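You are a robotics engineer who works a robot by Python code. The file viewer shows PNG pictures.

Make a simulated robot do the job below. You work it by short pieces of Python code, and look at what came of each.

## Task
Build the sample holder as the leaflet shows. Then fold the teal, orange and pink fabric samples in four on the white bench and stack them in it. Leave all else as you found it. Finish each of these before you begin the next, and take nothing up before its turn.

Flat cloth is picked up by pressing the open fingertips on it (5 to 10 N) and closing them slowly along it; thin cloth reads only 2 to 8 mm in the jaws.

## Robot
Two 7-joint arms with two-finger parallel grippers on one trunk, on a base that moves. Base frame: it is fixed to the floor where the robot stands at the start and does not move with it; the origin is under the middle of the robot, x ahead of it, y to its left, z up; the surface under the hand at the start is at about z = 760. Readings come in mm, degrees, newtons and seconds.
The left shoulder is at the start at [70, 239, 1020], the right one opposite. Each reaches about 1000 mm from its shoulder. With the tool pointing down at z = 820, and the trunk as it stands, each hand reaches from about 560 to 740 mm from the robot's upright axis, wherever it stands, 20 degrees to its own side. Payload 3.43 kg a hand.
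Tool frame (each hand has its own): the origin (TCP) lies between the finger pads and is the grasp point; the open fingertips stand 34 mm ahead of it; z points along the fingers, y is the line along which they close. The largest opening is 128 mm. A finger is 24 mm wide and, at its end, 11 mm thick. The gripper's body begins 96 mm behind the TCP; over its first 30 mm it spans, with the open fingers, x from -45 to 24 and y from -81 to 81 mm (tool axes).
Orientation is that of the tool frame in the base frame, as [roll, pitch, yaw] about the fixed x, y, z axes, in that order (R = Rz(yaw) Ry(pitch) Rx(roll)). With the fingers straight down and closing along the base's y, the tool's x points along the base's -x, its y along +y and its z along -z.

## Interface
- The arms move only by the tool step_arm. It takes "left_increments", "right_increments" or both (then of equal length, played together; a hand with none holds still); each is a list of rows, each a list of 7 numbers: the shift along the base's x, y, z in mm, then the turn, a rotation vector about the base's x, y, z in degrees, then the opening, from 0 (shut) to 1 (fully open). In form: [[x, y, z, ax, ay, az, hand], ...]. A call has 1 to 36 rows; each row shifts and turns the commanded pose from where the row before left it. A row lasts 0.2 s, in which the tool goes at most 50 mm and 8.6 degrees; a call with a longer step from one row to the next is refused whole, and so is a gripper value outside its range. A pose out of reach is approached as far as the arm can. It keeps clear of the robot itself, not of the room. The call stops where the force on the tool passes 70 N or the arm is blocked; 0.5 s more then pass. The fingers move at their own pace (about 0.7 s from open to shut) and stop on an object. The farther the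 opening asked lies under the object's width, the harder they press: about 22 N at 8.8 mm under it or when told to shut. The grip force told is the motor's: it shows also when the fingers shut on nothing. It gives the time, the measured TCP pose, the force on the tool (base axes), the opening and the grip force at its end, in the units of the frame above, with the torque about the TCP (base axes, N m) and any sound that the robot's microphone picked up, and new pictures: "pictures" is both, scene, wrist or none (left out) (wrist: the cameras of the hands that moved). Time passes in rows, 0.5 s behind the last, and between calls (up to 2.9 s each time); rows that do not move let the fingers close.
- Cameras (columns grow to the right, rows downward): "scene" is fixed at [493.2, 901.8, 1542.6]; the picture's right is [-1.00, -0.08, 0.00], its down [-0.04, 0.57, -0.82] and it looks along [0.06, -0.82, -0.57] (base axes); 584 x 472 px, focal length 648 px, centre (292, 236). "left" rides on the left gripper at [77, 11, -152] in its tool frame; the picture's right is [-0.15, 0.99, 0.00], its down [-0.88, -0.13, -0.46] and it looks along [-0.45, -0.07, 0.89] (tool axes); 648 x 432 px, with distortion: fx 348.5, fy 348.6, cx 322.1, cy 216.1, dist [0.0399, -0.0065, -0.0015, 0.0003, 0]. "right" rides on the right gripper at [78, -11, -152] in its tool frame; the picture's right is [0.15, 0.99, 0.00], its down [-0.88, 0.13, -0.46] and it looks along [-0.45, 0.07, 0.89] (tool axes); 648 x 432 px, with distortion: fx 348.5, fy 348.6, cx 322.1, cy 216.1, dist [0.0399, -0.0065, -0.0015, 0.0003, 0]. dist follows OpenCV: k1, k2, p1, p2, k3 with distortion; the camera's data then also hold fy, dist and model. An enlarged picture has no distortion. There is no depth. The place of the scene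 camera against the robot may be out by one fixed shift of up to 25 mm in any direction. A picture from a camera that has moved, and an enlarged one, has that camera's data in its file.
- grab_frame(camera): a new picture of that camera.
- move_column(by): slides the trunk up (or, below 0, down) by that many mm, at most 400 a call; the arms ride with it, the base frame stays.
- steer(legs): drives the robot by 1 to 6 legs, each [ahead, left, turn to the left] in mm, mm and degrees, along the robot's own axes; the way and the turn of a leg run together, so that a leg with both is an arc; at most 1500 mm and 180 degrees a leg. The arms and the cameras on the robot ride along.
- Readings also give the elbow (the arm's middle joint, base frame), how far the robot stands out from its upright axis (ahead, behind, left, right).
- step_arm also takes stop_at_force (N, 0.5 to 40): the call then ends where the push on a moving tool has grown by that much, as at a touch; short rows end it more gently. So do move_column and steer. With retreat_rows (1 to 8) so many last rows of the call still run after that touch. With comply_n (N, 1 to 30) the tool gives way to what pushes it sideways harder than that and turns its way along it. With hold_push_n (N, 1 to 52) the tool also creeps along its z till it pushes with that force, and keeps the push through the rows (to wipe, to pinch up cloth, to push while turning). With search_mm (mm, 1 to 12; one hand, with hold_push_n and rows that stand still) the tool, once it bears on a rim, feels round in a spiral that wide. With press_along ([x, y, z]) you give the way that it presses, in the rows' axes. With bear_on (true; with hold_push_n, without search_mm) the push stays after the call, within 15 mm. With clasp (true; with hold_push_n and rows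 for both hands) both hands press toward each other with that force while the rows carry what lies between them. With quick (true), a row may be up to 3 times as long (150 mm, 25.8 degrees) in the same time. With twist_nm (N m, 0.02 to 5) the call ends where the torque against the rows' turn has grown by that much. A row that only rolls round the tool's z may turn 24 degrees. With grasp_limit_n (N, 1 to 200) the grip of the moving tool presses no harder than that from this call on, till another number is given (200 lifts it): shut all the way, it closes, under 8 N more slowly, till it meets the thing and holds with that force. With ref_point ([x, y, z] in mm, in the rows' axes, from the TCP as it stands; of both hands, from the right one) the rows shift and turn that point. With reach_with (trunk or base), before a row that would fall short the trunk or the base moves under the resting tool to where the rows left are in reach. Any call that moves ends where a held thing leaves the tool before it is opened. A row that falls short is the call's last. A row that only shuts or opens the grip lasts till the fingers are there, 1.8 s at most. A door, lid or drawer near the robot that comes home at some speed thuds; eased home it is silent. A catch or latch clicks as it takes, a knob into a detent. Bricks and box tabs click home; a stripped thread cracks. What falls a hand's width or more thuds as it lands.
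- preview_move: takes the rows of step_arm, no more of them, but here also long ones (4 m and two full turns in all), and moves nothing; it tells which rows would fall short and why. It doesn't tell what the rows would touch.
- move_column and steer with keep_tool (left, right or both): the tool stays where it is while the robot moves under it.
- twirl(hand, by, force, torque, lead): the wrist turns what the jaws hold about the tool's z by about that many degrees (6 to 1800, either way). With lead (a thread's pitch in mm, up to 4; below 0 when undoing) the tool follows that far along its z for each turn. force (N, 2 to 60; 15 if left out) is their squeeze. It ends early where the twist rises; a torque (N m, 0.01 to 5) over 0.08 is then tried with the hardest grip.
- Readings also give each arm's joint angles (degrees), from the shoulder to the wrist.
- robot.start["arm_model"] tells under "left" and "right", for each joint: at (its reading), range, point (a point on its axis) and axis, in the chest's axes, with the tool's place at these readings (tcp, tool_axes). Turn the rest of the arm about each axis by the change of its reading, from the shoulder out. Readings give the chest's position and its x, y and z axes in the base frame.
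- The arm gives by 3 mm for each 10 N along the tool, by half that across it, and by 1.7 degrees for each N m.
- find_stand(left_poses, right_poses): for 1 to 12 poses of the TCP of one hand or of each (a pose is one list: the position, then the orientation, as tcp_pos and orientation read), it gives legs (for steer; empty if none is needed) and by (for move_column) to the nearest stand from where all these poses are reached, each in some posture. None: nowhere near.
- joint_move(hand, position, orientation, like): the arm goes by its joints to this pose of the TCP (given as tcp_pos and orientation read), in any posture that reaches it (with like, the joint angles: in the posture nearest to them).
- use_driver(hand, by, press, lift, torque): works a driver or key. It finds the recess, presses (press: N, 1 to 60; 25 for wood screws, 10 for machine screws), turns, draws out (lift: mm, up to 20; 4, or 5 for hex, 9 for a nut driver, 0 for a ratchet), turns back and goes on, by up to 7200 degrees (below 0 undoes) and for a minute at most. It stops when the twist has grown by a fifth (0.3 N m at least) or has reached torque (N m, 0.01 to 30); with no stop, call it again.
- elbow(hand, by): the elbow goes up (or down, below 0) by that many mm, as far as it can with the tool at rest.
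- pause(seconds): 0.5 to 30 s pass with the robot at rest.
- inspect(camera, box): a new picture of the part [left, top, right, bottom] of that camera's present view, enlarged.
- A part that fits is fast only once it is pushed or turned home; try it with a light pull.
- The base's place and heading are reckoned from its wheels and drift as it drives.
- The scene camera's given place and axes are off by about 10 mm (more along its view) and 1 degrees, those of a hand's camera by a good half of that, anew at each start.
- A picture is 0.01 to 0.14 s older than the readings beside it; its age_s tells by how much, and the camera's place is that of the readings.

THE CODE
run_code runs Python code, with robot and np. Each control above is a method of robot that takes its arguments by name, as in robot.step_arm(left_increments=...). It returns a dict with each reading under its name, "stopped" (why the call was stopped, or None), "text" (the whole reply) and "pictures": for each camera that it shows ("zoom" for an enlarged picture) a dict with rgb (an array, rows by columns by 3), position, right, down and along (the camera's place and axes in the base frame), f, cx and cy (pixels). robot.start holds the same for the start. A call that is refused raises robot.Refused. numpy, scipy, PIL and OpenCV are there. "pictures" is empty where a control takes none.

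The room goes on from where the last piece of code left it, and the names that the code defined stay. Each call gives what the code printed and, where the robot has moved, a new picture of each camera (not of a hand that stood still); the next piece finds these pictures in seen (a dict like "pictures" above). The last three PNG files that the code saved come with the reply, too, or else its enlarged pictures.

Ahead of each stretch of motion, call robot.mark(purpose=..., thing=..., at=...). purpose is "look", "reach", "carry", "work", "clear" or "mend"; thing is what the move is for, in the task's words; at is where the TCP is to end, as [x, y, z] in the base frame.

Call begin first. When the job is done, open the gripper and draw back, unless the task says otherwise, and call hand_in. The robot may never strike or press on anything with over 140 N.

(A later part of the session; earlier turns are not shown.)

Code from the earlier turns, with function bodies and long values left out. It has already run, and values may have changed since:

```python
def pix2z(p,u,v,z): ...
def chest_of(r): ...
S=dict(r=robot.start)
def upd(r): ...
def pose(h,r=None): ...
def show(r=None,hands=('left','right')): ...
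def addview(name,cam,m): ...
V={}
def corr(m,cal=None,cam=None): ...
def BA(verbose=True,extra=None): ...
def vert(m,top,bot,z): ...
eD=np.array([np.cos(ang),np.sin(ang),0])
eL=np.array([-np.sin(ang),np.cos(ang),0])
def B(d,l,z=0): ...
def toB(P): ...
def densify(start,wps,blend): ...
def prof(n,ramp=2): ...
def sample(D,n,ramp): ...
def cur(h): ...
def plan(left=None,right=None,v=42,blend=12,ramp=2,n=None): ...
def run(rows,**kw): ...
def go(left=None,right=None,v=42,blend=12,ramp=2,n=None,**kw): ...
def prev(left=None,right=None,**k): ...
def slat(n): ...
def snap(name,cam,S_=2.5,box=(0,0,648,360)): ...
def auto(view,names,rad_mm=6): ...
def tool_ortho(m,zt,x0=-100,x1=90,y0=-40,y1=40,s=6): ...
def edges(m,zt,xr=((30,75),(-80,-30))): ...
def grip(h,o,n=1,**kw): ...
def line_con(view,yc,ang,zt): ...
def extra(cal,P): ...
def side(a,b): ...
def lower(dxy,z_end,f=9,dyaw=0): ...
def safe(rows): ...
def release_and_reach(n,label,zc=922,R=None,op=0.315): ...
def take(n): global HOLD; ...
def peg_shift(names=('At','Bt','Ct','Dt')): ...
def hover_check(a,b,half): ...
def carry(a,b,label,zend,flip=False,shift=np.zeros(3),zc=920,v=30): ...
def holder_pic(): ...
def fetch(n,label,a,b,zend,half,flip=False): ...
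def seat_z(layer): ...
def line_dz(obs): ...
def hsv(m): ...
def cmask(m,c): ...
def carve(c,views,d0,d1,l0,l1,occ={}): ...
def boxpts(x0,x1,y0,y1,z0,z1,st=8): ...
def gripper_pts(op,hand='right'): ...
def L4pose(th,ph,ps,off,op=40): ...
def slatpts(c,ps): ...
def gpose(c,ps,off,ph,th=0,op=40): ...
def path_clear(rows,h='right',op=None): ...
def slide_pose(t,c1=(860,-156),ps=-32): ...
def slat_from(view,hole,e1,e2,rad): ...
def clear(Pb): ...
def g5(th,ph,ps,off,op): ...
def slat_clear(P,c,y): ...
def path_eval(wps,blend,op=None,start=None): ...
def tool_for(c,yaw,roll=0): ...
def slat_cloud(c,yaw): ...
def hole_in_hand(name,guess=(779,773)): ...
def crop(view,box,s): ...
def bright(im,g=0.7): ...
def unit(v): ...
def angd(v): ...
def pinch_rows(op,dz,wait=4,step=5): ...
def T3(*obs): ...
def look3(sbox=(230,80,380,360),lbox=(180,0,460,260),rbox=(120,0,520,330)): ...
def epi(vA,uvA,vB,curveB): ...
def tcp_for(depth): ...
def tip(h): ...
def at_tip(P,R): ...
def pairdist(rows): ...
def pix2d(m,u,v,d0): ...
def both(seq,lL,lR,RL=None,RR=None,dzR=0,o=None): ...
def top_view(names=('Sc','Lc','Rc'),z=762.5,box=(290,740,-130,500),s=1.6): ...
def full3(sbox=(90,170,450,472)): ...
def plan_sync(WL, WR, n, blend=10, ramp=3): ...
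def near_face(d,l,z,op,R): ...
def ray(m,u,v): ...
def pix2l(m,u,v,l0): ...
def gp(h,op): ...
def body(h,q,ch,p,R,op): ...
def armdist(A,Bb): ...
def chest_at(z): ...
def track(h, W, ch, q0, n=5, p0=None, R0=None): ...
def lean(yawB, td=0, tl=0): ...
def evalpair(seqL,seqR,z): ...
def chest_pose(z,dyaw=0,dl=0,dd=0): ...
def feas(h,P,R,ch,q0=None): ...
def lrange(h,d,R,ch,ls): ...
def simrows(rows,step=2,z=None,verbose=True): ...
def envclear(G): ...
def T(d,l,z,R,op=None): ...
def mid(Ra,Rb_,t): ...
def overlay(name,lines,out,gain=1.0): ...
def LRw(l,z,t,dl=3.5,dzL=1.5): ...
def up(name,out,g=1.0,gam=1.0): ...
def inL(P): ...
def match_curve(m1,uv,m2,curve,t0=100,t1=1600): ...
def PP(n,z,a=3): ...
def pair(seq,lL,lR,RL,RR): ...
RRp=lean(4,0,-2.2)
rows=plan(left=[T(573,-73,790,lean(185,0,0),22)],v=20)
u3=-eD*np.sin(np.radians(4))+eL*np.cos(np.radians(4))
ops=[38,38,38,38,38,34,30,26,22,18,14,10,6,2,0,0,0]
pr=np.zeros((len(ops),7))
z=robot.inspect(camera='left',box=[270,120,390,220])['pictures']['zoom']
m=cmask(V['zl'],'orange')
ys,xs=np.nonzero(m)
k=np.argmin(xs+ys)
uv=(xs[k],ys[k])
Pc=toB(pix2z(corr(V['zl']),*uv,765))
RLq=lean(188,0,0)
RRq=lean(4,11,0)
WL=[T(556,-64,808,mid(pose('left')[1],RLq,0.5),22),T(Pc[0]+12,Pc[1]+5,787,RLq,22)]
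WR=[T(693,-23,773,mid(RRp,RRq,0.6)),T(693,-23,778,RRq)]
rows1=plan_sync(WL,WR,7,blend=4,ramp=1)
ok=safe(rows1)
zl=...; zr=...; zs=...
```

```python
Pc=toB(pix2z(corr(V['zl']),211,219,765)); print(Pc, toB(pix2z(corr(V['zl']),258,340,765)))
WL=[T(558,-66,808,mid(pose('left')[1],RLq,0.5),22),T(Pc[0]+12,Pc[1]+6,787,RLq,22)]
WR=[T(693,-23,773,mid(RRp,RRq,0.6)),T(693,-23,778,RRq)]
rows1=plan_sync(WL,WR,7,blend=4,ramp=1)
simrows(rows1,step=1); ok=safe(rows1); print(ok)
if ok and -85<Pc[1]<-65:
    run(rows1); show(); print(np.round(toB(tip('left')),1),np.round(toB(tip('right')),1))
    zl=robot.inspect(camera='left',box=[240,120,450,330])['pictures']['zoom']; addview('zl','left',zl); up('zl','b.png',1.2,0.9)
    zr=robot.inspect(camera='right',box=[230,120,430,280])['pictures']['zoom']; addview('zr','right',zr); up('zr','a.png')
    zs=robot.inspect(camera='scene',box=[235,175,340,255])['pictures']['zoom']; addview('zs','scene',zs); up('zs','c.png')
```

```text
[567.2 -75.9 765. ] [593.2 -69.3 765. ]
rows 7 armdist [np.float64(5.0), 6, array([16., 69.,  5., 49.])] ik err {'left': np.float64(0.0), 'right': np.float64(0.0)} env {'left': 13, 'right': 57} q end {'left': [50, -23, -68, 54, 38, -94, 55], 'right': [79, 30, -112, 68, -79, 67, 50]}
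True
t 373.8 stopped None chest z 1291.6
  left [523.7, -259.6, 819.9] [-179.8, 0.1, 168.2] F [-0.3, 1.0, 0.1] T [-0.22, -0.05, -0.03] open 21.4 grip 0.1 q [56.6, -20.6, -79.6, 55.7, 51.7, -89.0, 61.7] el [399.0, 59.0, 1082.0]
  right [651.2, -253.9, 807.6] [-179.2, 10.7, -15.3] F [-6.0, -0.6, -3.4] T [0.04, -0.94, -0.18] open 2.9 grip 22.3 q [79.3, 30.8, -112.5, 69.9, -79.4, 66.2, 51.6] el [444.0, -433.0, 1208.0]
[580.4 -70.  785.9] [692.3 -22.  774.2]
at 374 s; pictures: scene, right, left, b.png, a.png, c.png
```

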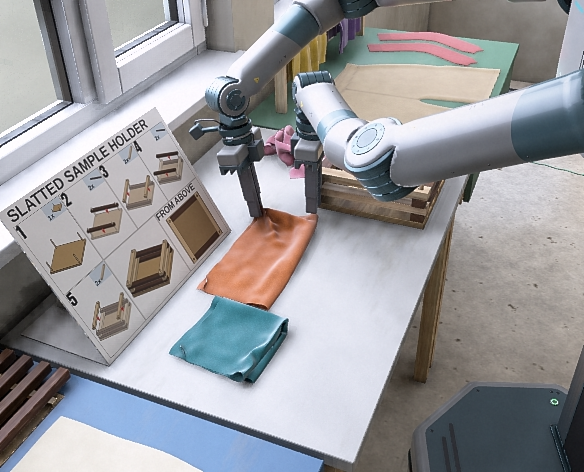

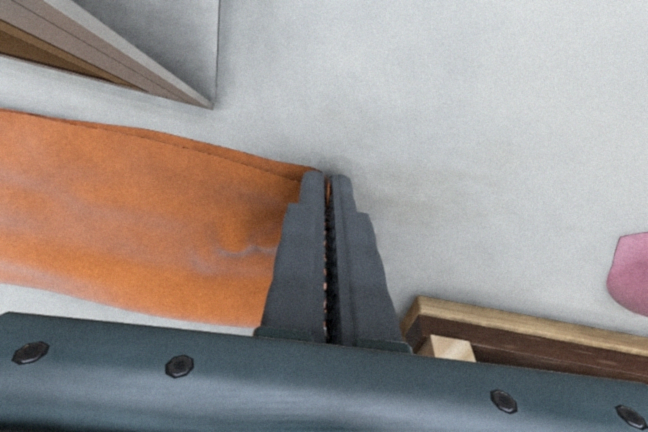

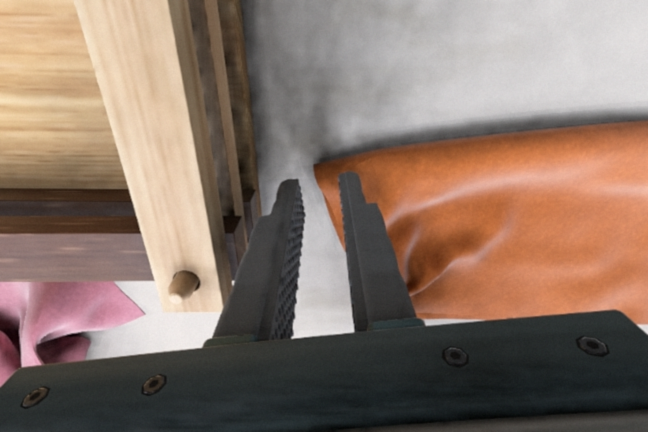

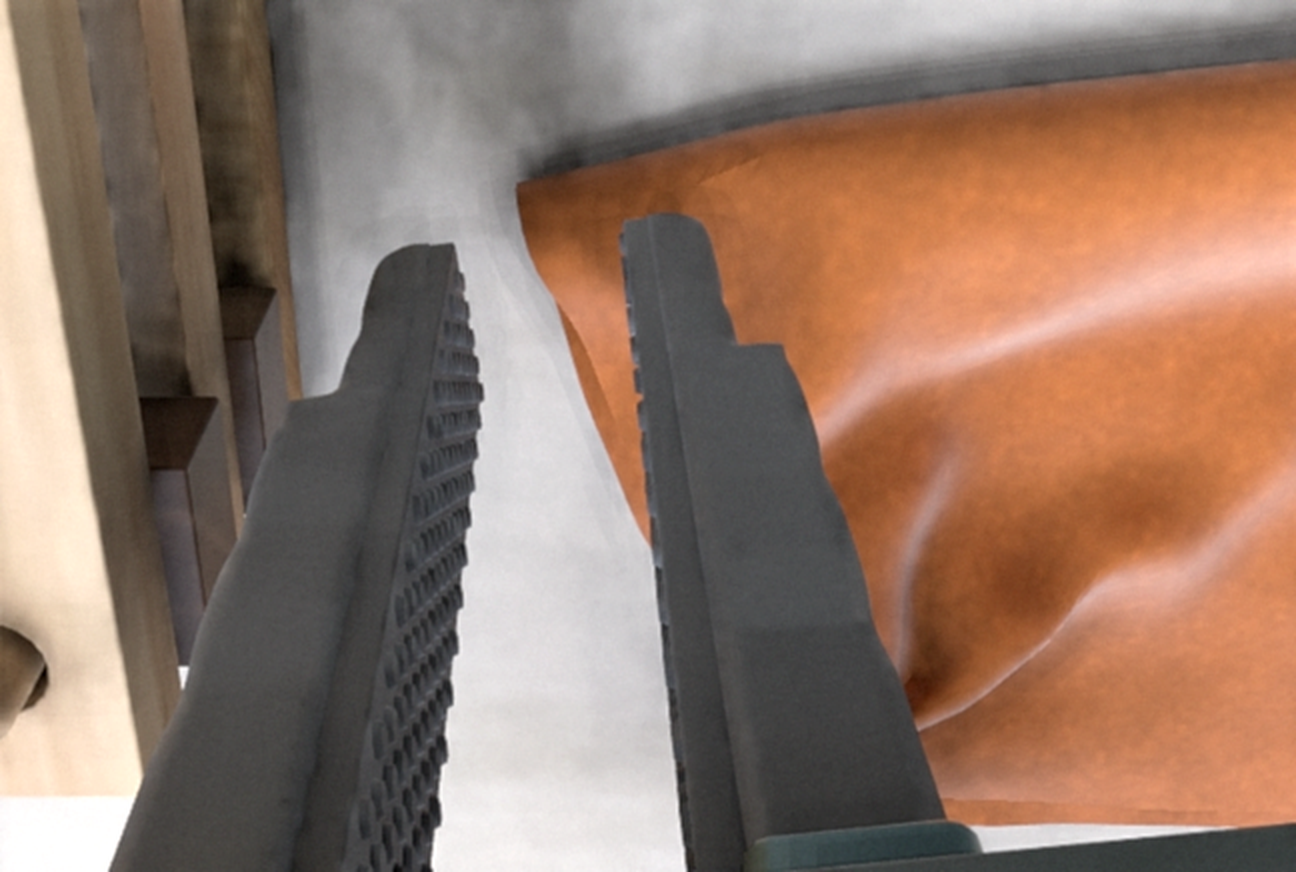

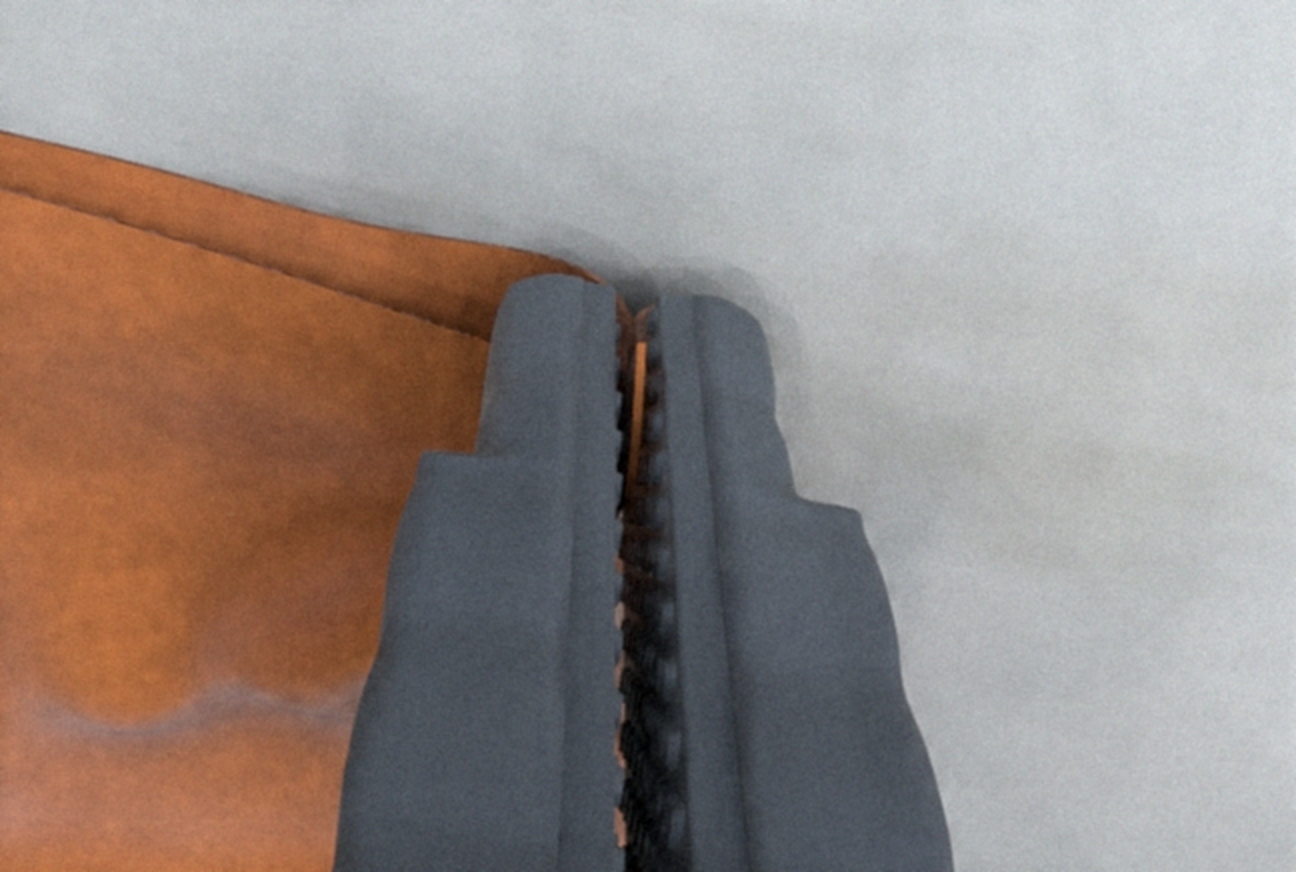

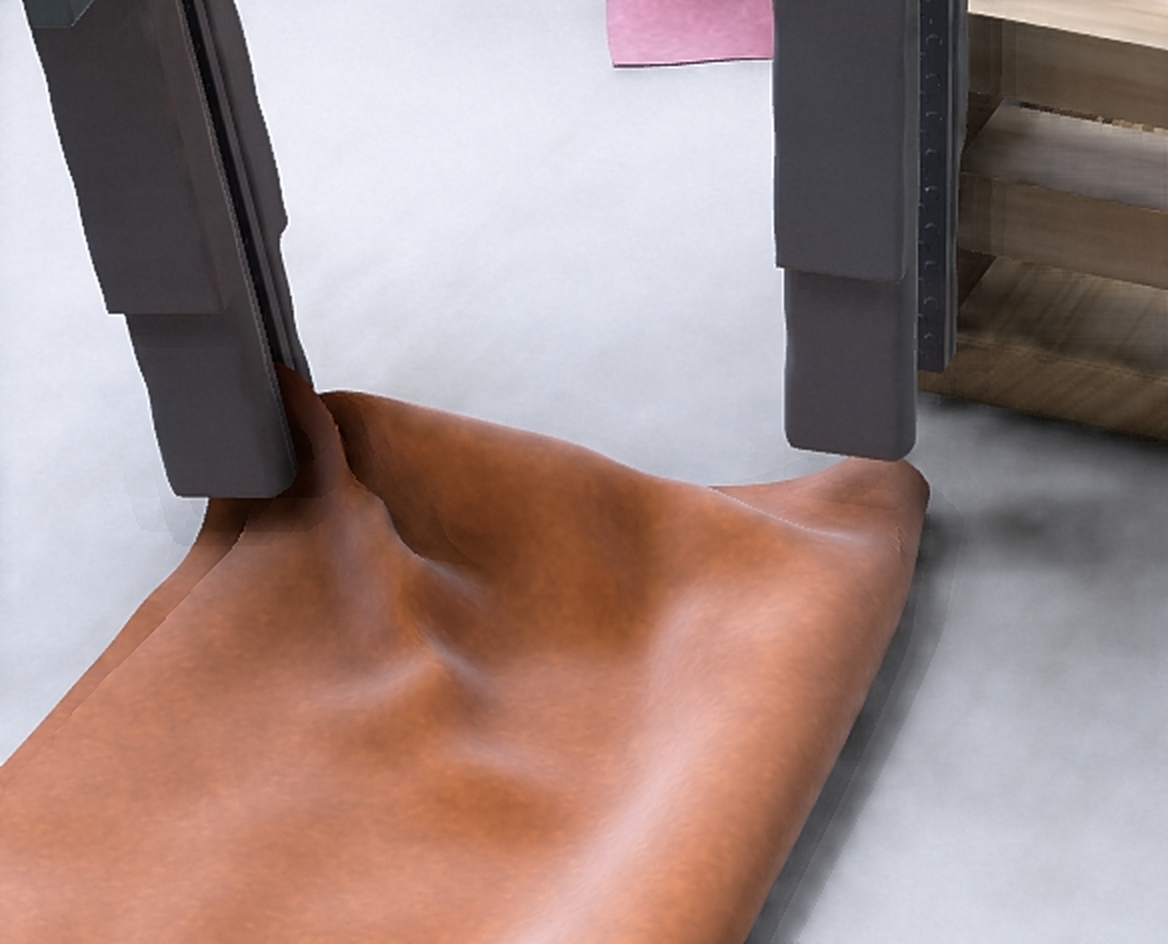

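```python
cl=corr(V['zl'])
Pc=toB(pix2z(cl,258.5,92.5,765)); Pe=toB(pix2z(cl,278,150,765)); print(Pc,Pe)
def nowdist():
    ch=chest_of(S['r']); Bd={h:body(h,np.array(S['r'][h+'_joint angles'],float),ch,*pose(h),S['r'][h+'_opening']) for h in ('left','right')}
    return armdist(Bd['left'],Bd['right'])
print(nowdist())
tgt=np.array([Pc[0]+11,(Pc[1]+Pe[1])/2+4]); tb=toB(tip('left')); sh=tgt-tb[:2]; print(tgt,sh)
pr=pinch_rows(22,tb[2]-767); pr[0,:3]+=eD*sh[0]+eL*sh[1]
simrows({'left':pr},step=4); ok=safe({'left':pr}); print(ok)
if ok and np.abs(sh).max()<12:
    r=run({'left':pr},hold_push_n=7); show(hands=('left',)); print(np.round(toB(tip('left')),1),nowdist())
    if r['left_opening']>2.8:
        p2=np.zeros((4,7)); p2[:,6]=np.array([max(3.5,r['left_opening']-0.5),0,0,0])/128
        run({'left':p2}); show(hands=('left',))
    zl=robot.inspect(camera='left',box=[255,130,405,240])['pictures']['zoom']; addview('zl','left',zl); up('zl','b.png',1.3,0.85)
```

```text
[570.5 -75.  765. ] [589.1 -69.2 765. ]
[16. 70.  3. 47.]
[581.5 -68.1] [1.1 1.9]
rows 11 armdist [np.float64(12.0), 0, array([23., 63., 12., 46.])] ik err {'left': np.float64(0.0), 'right': 0} env {'left': 15, 'right': 56} q end {'left': [56, -21, -80, 52, 51, -86, 60], 'right': [79, 31, -112, 70, -79, 66, 52]}
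True
t 381.1 stopped None chest z 1292.5
  left [526.0, -257.7, 795.0] [-179.9, 0.4, 168.1] F [1.4, 0.6, 6.4] T [0.12, 0.04, -0.03] open 8.5 grip 9.5 q [56.8, -20.9, -83.9, 52.1, 54.0, -84.3, 61.1] el [397.0, 56.0, 1083.0]
[582.1 -67.4 761. ] [28. 66. 14. 46.]
t 383.2 stopped None chest z 1292.5
  left [526.4, -258.1, 795.9] [-180.0, 0.4, 168.1] F [1.8, -0.5, 1.0] T [0.12, 0.0, -0.03] open 1.6 grip 21.9 q [56.9, -21.0, -83.8, 52.1, 54.1, -84.5, 61.1] el [397.0, 56.0, 1084.1]
at 383 s; pictures: scene, left, b.png
```

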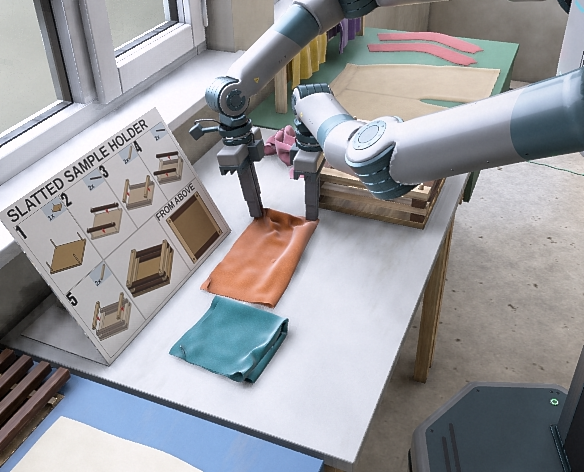

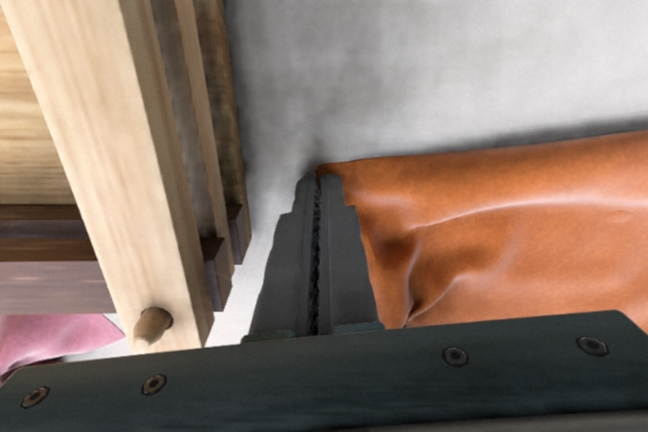

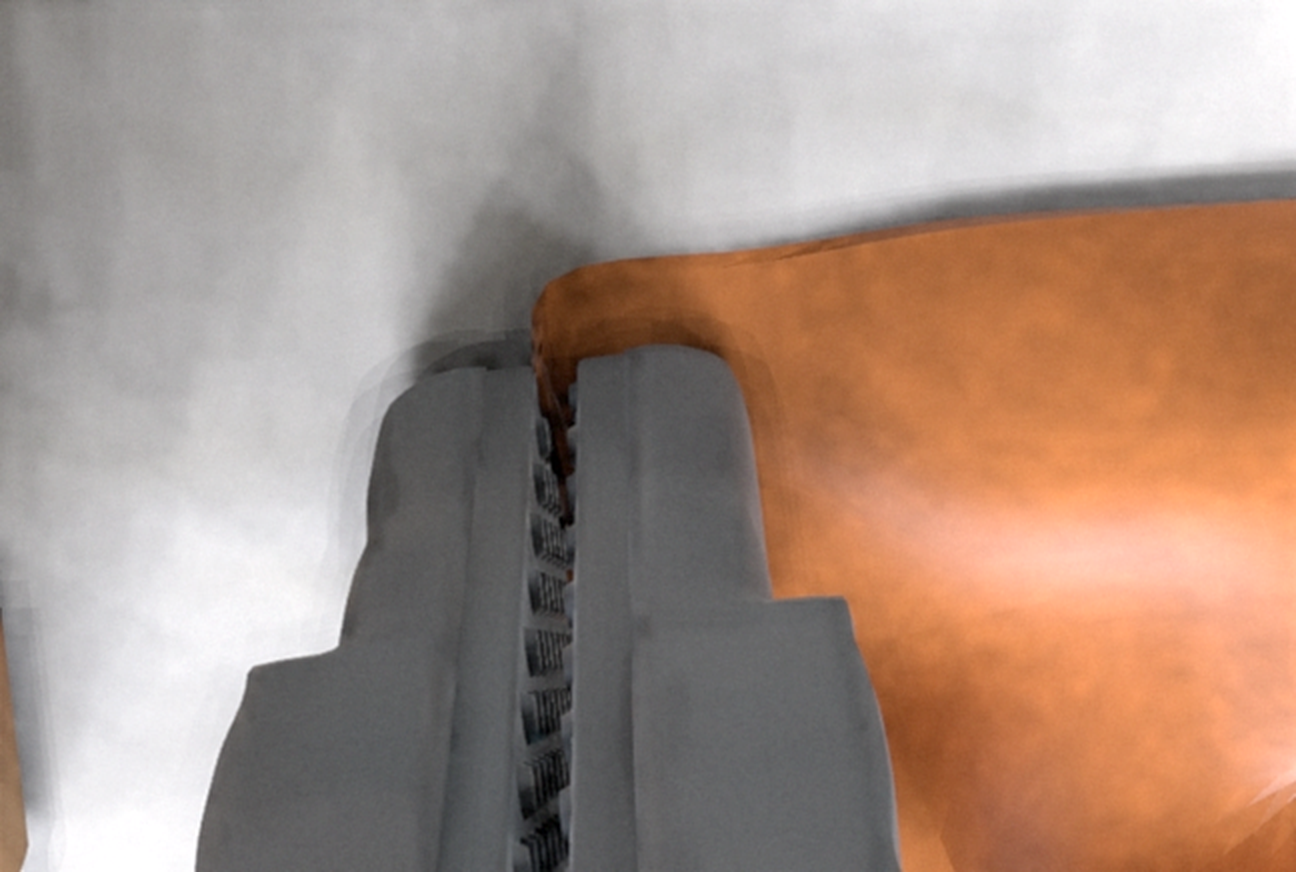

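```python
RLe=lean(182,-18,20); RRe=lean(0,-2,10); RL0=pose('left')[1]; RR0=pose('right')[1]
WL=[T(580,-62,800,mid(RL0,RLe,0.18)),T(577,-20,850,mid(RL0,RLe,0.45)),T(573,70,877,mid(RL0,RLe,0.7))]
WR=[T(691,-19,797,mid(RR0,RRe,0.03)),T(689,12,836,mid(RR0,RRe,0.25)),T(687,72,856,mid(RR0,RRe,0.55))]
rows1=plan_sync(WL,WR,13,blend=10,ramp=2)
simrows(rows1,step=1); print(pairdist(rows1)); ok=safe(rows1); print(ok)
if ok:
    robot.mark(purpose='work',thing='orange fabric sample (second fold)',at=T(567,211,783,RLe)[0].tolist())
    run(rows1); show(); print(np.round(toB(tip('left')),1),np.round(toB(tip('right')),1))
```

```text
rows 13 armdist [np.float64(17.0), 0, array([27., 65., 17., 47.])] ik err {'left': np.float64(0.0), 'right': np.float64(0.0)} env {'left': 28, 'right': 17} q end {'left': [59, 9, -74, 96, 56, -84, 66], 'right': [88, 21, -114, 74, -83, 72, 69]}
[119. 119. 119. 118. 118. 117. 117. 116. 116. 115. 116. 116. 116.]
True
t 386.7 stopped None chest z 1292.2
  left [559.3, -114.3, 905.8] [-164.9, 10.3, 167.7] F [0.4, -0.6, -0.3] T [0.07, 0.07, -0.05] open 1.6 grip 22.0 q [58.3, 9.1, -73.6, 96.7, 55.8, -84.7, 65.5] el [439.0, 276.0, 1075.0]
  right [675.2, -159.2, 889.9] [174.9, 3.8, -17.5] F [-5.7, -0.6, -3.7] T [-0.02, -0.94, -0.04] open 2.9 grip 21.7 q [87.6, 21.6, -113.3, 74.8, -83.9, 72.0, 69.5] el [478.0, -369.0, 1263.0]
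[572.3  70.9 873.5] [687.5  72.2 856.1]
at 387 s; pictures: scene, right, left
```

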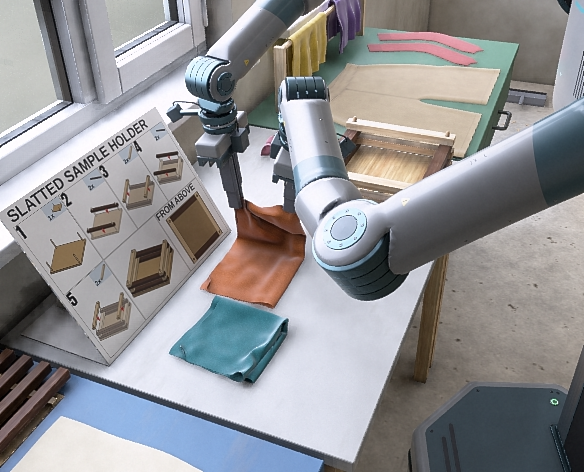

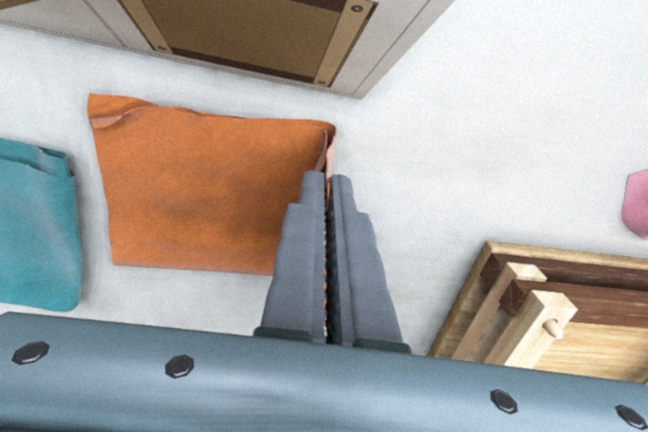

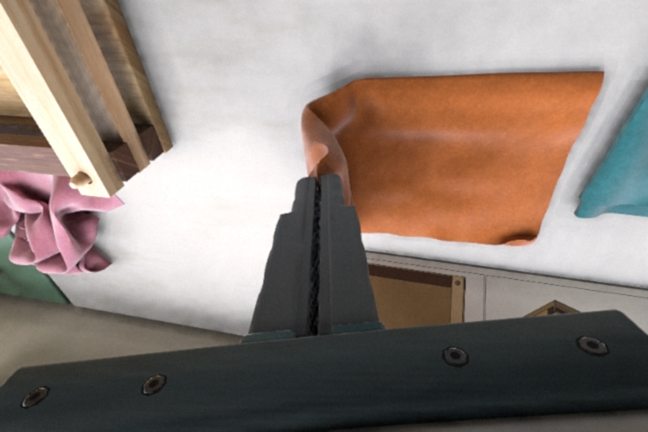

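```python
zr=robot.inspect(camera='right',box=[100,80,420,310])['pictures']['zoom']; addview('zr','right',zr)
zl=robot.inspect(camera='left',box=[240,40,600,290])['pictures']['zoom']; addview('zl','left',zl)
zs=robot.inspect(camera='scene',box=[185,180,345,320])['pictures']['zoom']; addview('zs','scene',zs)
```

```text
at 387 s; pictures: 1416_zoom.png, 1417_zoom.png, 1418_zoom.png
```

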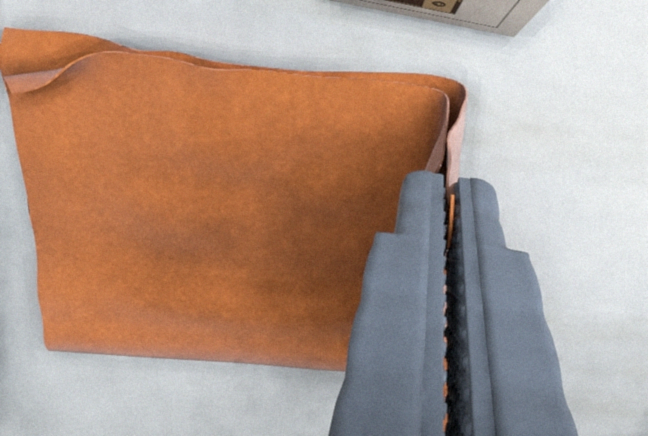

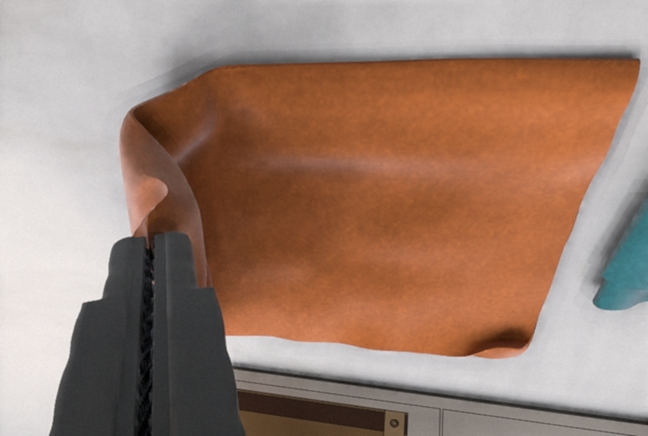

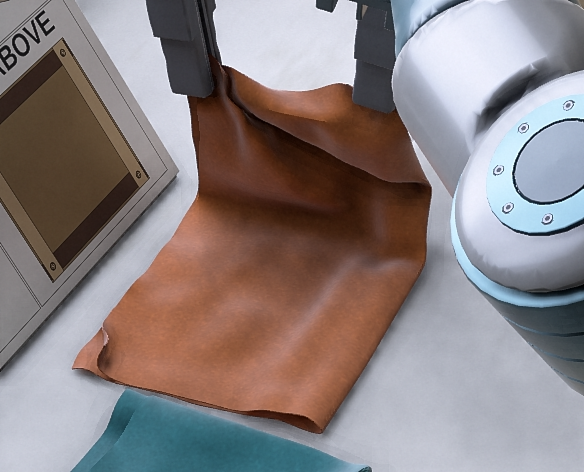

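```python
A=toB(T3(('zr',3,28),('zs',72,368))); Bn=toB(T3(('zr',46,350),('zl',640,60),('zs',323,432)))
RL0=pose('left')[1]; RR0=pose('right')[1]
eLx=np.array([Bn[0]+22,Bn[1]-17]); eRx=np.array([A[0]-12,A[1]-41]); print(eLx,eRx)
WL=[T(570,eLx[1]-58,850,mid(RL0,RLe,0.55)),T(eLx[0]+1,eLx[1]-14,806,RLe),T(eLx[0],eLx[1],783,RLe)]
WR=[T(686,eRx[1]-48,835,mid(RR0,RRe,0.55)),T(eRx[0]+1,eRx[1]-11,798,RRe),T(eRx[0],eRx[1],777,RRe)]
rows1=plan_sync(WL,WR,12,blend=8,ramp=2)
simrows(rows1,step=1); print(pairdist(rows1)); ok=safe(rows1); print(ok)
if ok and 215<A[1]<245 and 215<Bn[1]<245:
    run(rows1); show(); print(np.round(toB(tip('left')),1),np.round(toB(tip('right')),1))
    zr=robot.inspect(camera='right',box=[200,100,520,330])['pictures']['zoom']; addview('zr','right',zr)
    zl=robot.inspect(camera='left',box=[120,110,400,300])['pictures']['zoom']; addview('zl','left',zl)
    zs=robot.inspect(camera='scene',box=[185,210,315,320])['pictures']['zoom']; addview('zs','scene',zs)
```

```text
[690.7 234.3 763. ] err [0.2 0.2]
[537.6 232.9 765.3] err [1.  1.1 0.6]
[559.6 215.9] [678.7 193.3]
rows 12 armdist [np.float64(57.0), 1, array([91., 89., 82., 57.])] ik err {'left': np.float64(0.0), 'right': np.float64(0.0)} env {'left': 144, 'right': 43} q end {'left': [49, 28, -71, 96, 57, -65, 47], 'right': [78, -1, -116, 48, -87, 72, 70]}
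[117. 117. 117. 117. 117. 118. 118. 119. 120. 121. 121. 121.]
True
t 390.2 stopped None chest z 1292.0
  left [593.2, 30.5, 813.8] [-158.7, 15.4, 168.5] F [1.6, -0.6, -0.3] T [0.02, 0.17, -0.15] open 1.6 grip 22.3 q [49.0, 28.1, -71.9, 97.5, 56.1, -64.8, 48.4] el [373.0, 414.0, 1042.0]
  right [705.0, -36.6, 810.4] [169.7, -1.9, -19.3] F [-6.7, 0.6, -2.9] T [-0.24, -1.05, 0.1] open 2.9 grip 22.0 q [78.4, -0.6, -115.5, 48.6, -87.7, 72.3, 71.6] el [487.0, -206.0, 1193.0]
[559.  215.7 783.3] [677.9 194.8 777. ]
at 390 s; pictures: scene, right, left, 1421_zoom.png, 1422_zoom.png, 1423_zoom.png
```

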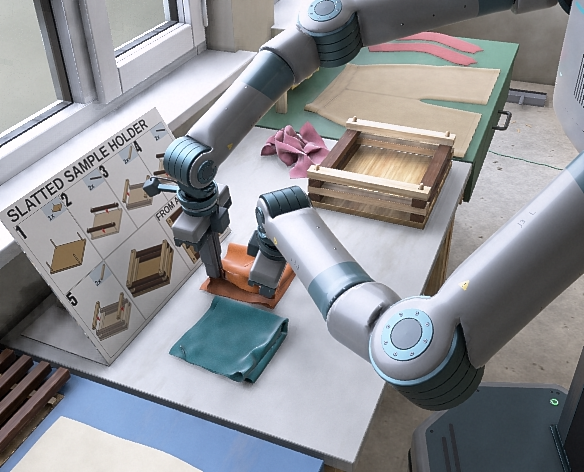

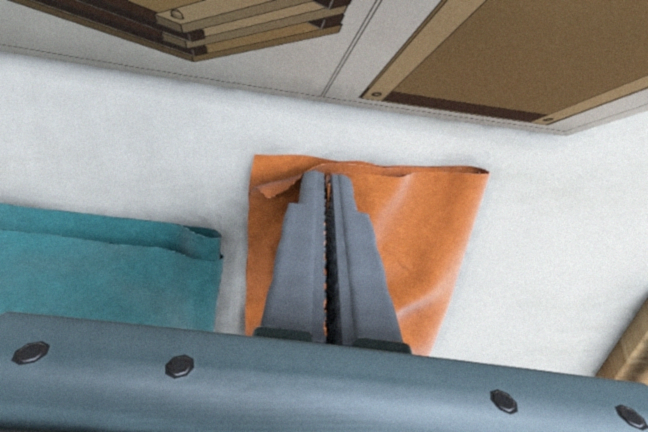

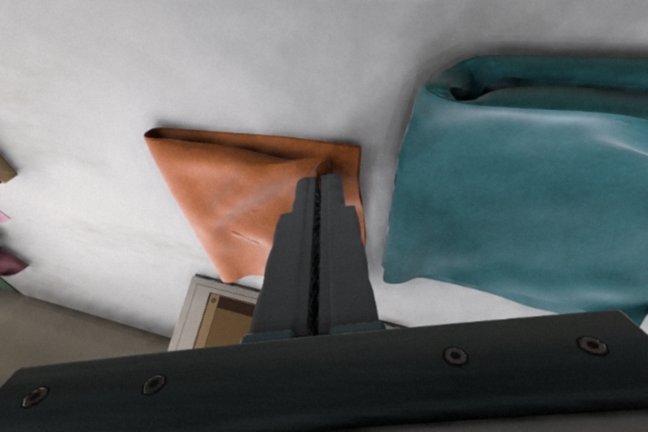

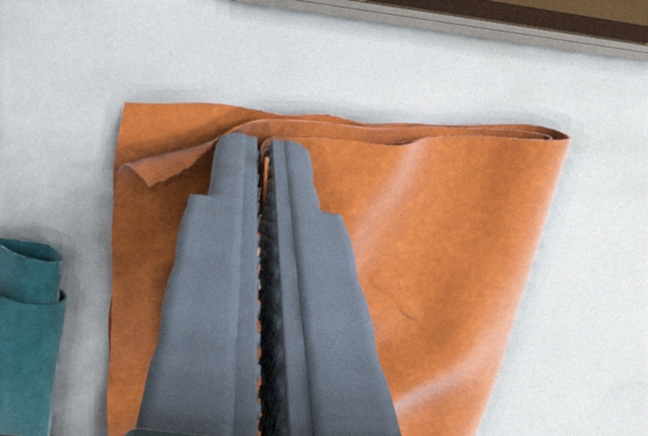

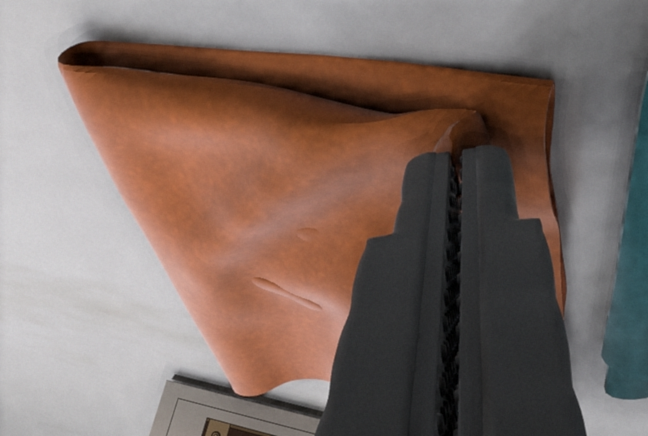

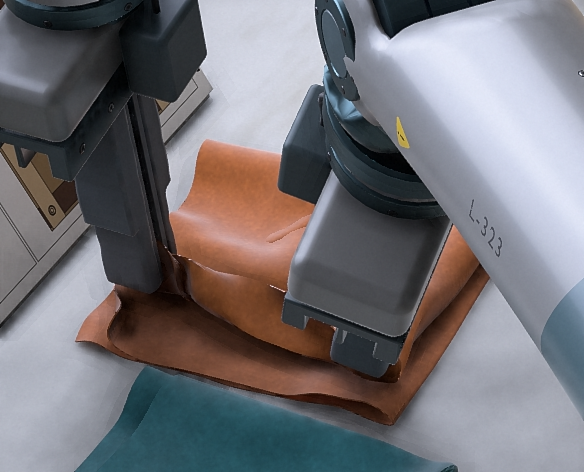

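```python
run({'left':np.array([[0,0,0,0,0,0,10/128]]),'right':np.array([[0,0,0,0,0,0,20/128]])})
RRs2=lean(0,-2,-3)
WL=[T(559,221,781,RLe,10),T(559,233,782,RLe,10),T(553,238,806,RLe,12),T(520,240,850,lean(182,-18,14),16),T(480,240,880,lean(182,-18,10),20)]
WR=[T(679,203,774,lean(0,-2,4),20),T(681,228,773,RRs2,20),T(682,253,773,RRs2,20),T(678,250,805,RRs2,20),T(660,215,860,lean(0,-4,-3),20)]
rows1=plan_sync(WL,WR,14,blend=4,ramp=1)
print({h:(np.linalg.norm(a[:,:3],axis=1).max(),np.linalg.norm(a[:,3:6],axis=1).max()) for h,a in rows1.items()})
simrows(rows1,step=1); ok=safe(rows1); print(ok)
if ok:
    robot.mark(purpose='clear',thing='orange fabric sample',at=WR[-1][0].tolist())
    run(rows1); show()
```

```text
{'left': (np.float64(13.580585114275426), np.float64(1.4576393251039519)), 'right': (np.float64(13.58058511427551), np.float64(5.5308043965422))}
rows 14 armdist [np.float64(61.0), 0, array([112., 105.,  93.,  61.])] ik err {'left': np.float64(0.0), 'right': np.float64(0.0)} env {'left': 143, 'right': 39} q end {'left': [55, 34, -73, 121, 53, -84, 63], 'right': [87, 11, -112, 73, -90, 64, 83]}
True
t 394.1 stopped None chest z 1292.9
  left [524.8, 74.8, 912.3] [-168.6, 17.0, 166.0] F [1.5, 0.1, -0.4] T [-0.04, 0.27, -0.17] open 19.6 grip 0.1 q [54.0, 34.6, -71.7, 121.5, 52.4, -83.9, 63.1] el [375.0, 457.0, 1084.0]
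  right [691.1, -19.2, 894.2] [-176.7, -4.0, -19.8] F [-5.7, 0.1, -3.4] T [-0.08, -1.08, -0.13] open 19.9 grip 0.1 q [87.6, 10.6, -112.9, 73.9, -89.8, 63.0, 84.3] el [496.0, -289.0, 1262.0]
at 394 s; pictures: scene, right, left
```

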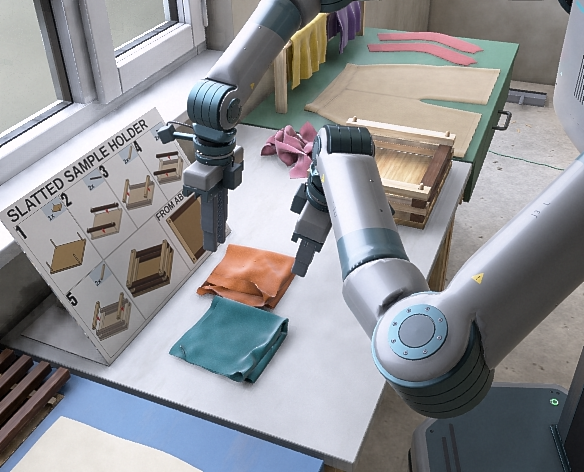

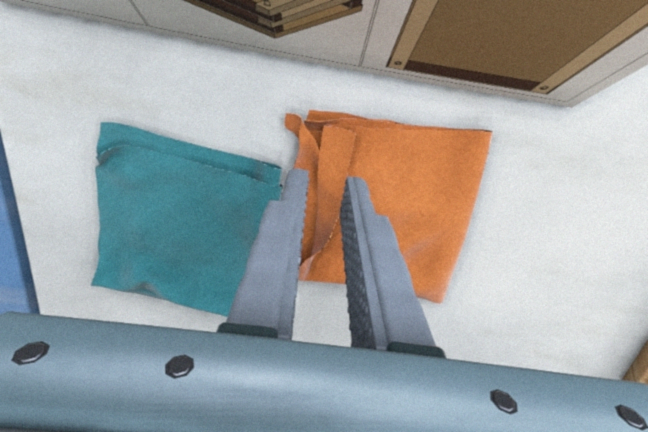

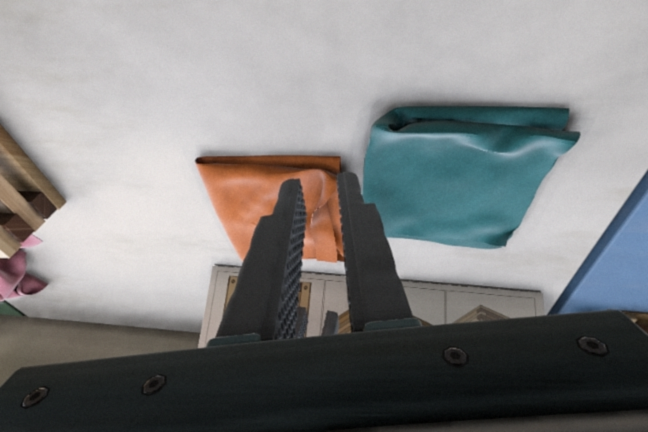

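```python
zr=robot.inspect(camera='right',box=[250,70,520,280])['pictures']['zoom']; addview('zr','right',zr); up('zr','a.png')
zl=robot.inspect(camera='left',box=[130,130,370,310])['pictures']['zoom']; addview('zl','left',zl); up('zl','b.png',1.2,0.9)
zs=robot.inspect(camera='scene',box=[185,215,310,320])['pictures']['zoom']; addview('zs','scene',zs); up('zs','c.png',1.1,0.9)
```

```text
at 394 s; pictures: a.png, b.png, c.png
```

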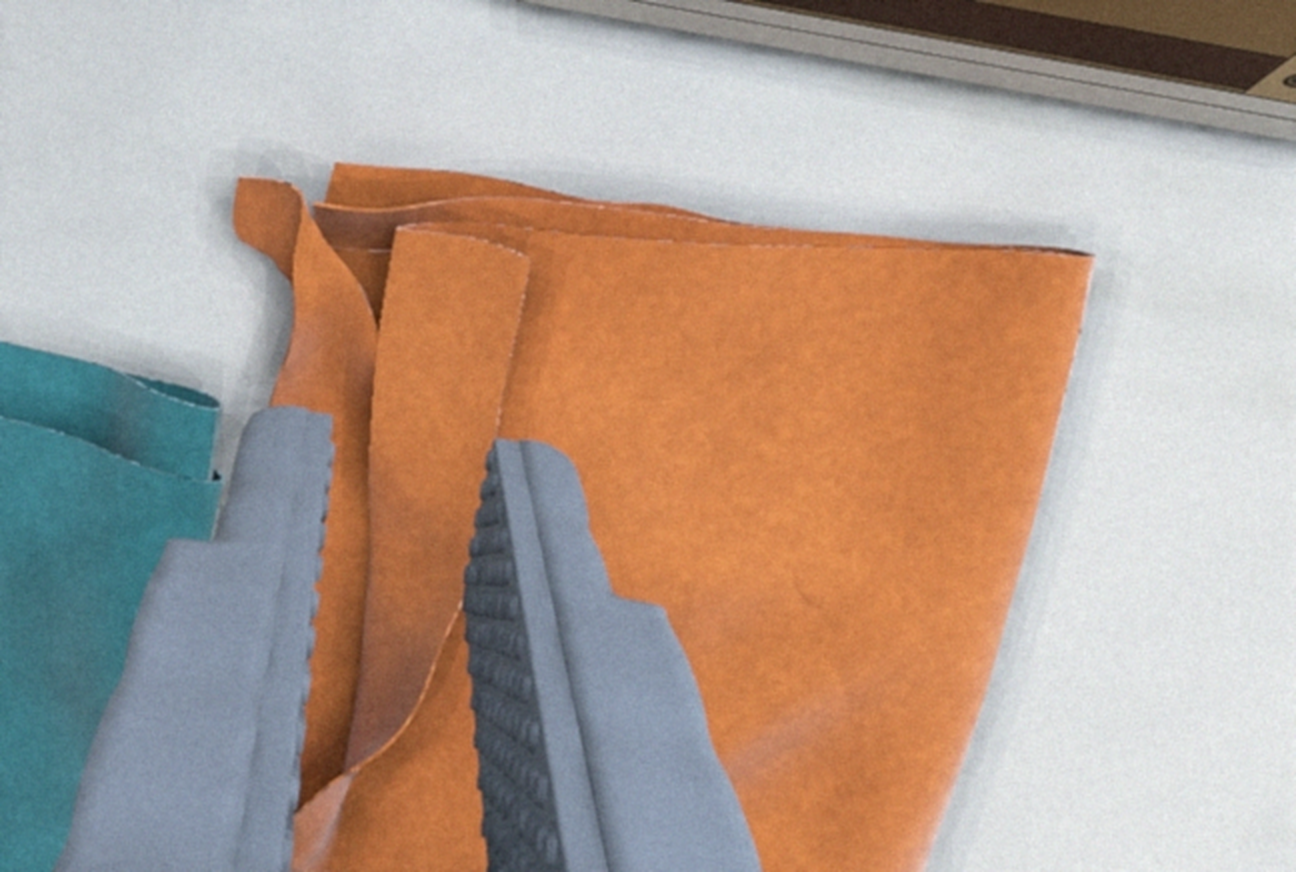

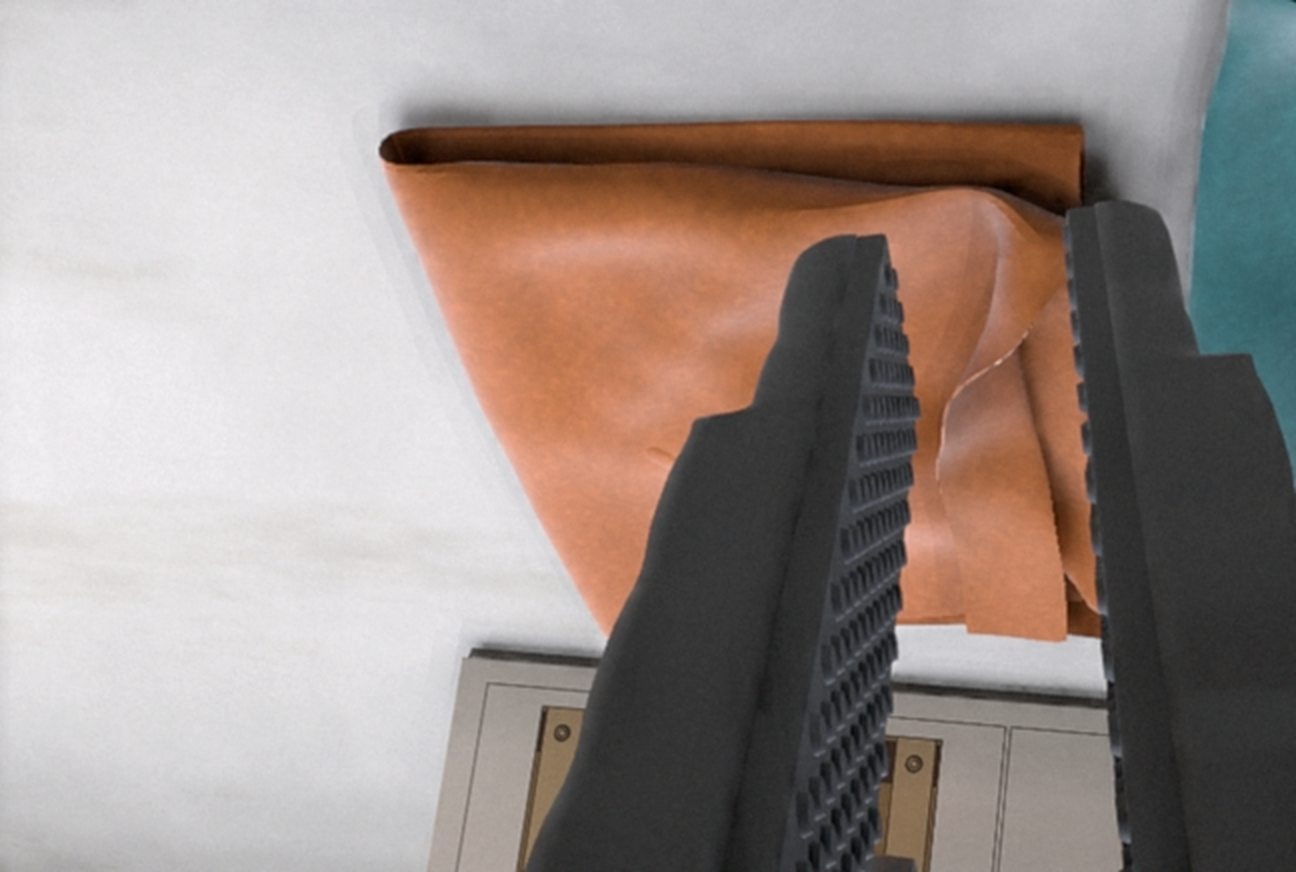

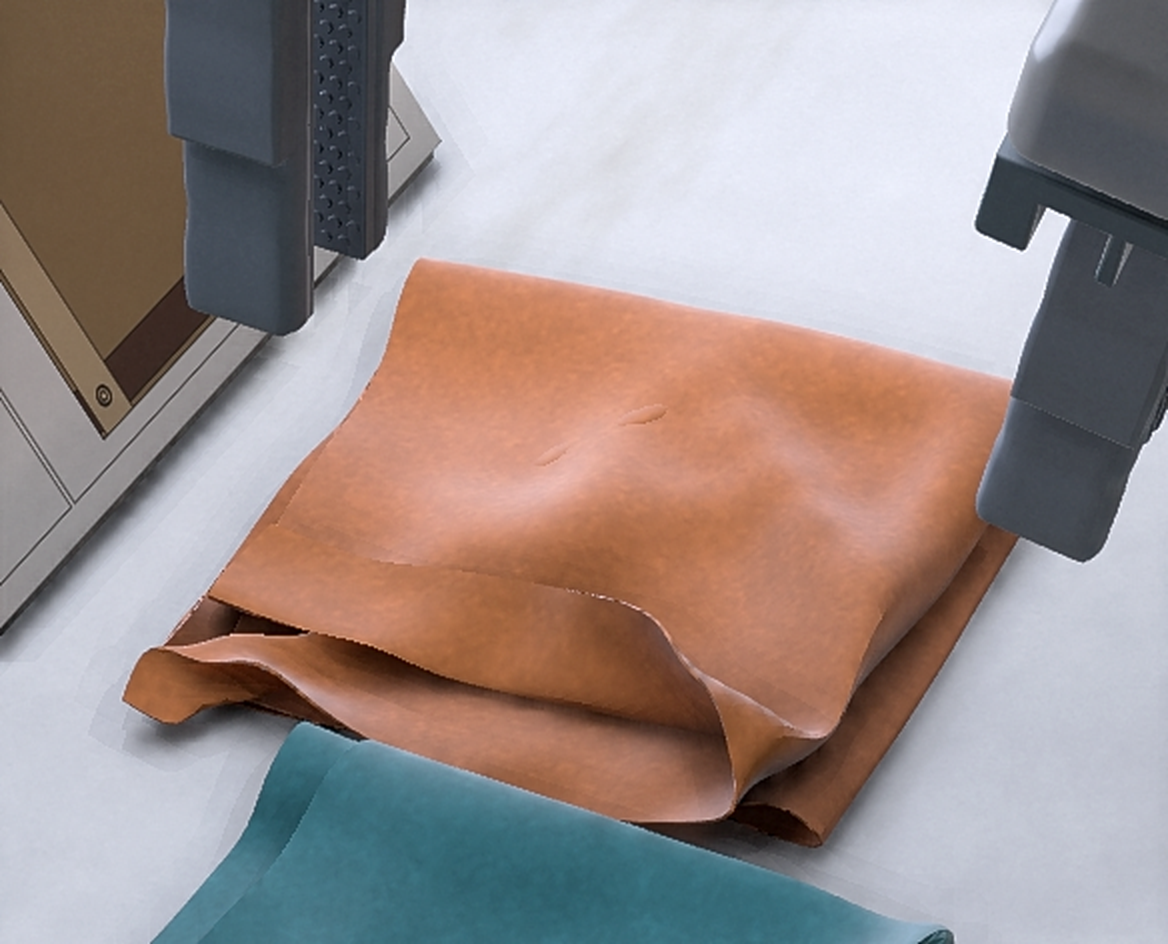

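```python
print('hem corner');T3(('zr',265,128.5),('zl',483.5,316),('zs',137.5,262.5))
print('hem crease far');T3(('zr',198,114),('zl',532,320),('zs',105,298))
cr=corr(V['zr']); cs=corr(V['zs']); cl=corr(V['zl'])
es=np.array([(275,525),(400,562),(540,583),(630,602),(670,640),(710,685),(730,750),(738,805)])/2
for uv in [(515,350),(500,430),(460,610),(410,720),(350,772)]: print(uv,match_curve(cr,np.array(uv)/2,cs,es,150,450))
print('twist tip');T3(('zr',120,90),('zs',62,350))
print('crease A far');T3(('zr',547,128),('zs',209,130))
print([np.round(toB(pix2z(cl,*uv,765)),1).tolist() for uv in [(192,75),(540,63)]])
```

```text
hem corner
[681.2 198.3 776.7] err [0.4 0.5 0.6]
hem crease far
[682.7 223.1 775.9] err [0.1 0.  0.1]
(515, 350) (array([664.2, 197.8, 776.1]), np.float64(0.3))
(500, 430) (array([648.5, 197.8, 775.9]), np.float64(0.4))
(460, 610) (array([612.9, 199.5, 781.7]), np.float64(0.5))
(410, 720) (array([571.9, 204.3, 751.9]), np.float64(0.1))
(350, 772) (array([577.8, 215.9, 790. ]), np.float64(0.2))
twist tip
[686.2 253.2 770.1] err [0.3 0.3]
crease A far
[697.7  99.5 776. ] err [0.5 0.5]
[[544.5, 87.6, 765.0], [536.5, 234.3, 765.0]]
at 394 s; pictures: none, as the robot has not moved
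```

```python
Rh=lean(0,-2,-15); yh=Rh[:,1]*np.sign(Rh[:,1]@eL)
def HP(d,l,z,op=60): return (at_tip(B(d,l,z)+yh*op/2,Rh),Rh,op/128)
W=[HP(671,189,800),HP(671,190,771),HP(671,203,772),HP(671,215,780),HP(671,230,782),HP(671,246,775),HP(671,256,774),HP(668,254,812)]
rows=plan(right=W[:1],v=20,ramp=1); simrows(rows)
robot.mark(purpose='mend',thing='orange fabric sample (open the folded-back hem)',at=W[-1][0].tolist())
if safe(rows):
    run(rows)
    rows=plan(right=W[1:],v=10,blend=3,ramp=1); print(len(rows['right'])); simrows(rows)
    if safe(rows): run(rows); show(hands=('right',))
```

```text
rows 4 armdist [np.float64(118.0), 0, array([172., 164., 139., 118.])] ik err {'left': 0, 'right': np.float64(0.0)} env {'left': 263, 'right': 60} q end {'left': [54, 35, -72, 122, 52, -84, 63], 'right': [80, 16, -110, 72, -91, 50, 77]}
15
rows 15 armdist [np.float64(122.0), 10, array([184., 183., 125., 122.])] ik err {'left': 0, 'right': np.float64(0.0)} env {'left': 263, 'right': 47} q end {'left': [54, 35, -72, 122, 52, -84, 63], 'right': [79, 7, -108, 62, -88, 53, 75]}
t 398.9 stopped None chest z 1292.9
  right [720.8, 36.1, 852.4] [-164.8, -1.7, -20.0] F [-4.9, -0.8, -3.3] T [0.2, -0.91, -0.28] open 59.8 grip 0.0 q [79.5, 7.6, -107.2, 62.7, -89.0, 53.5, 75.6] el [490.0, -265.0, 1206.0]
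at 399 s; pictures: scene, right
```

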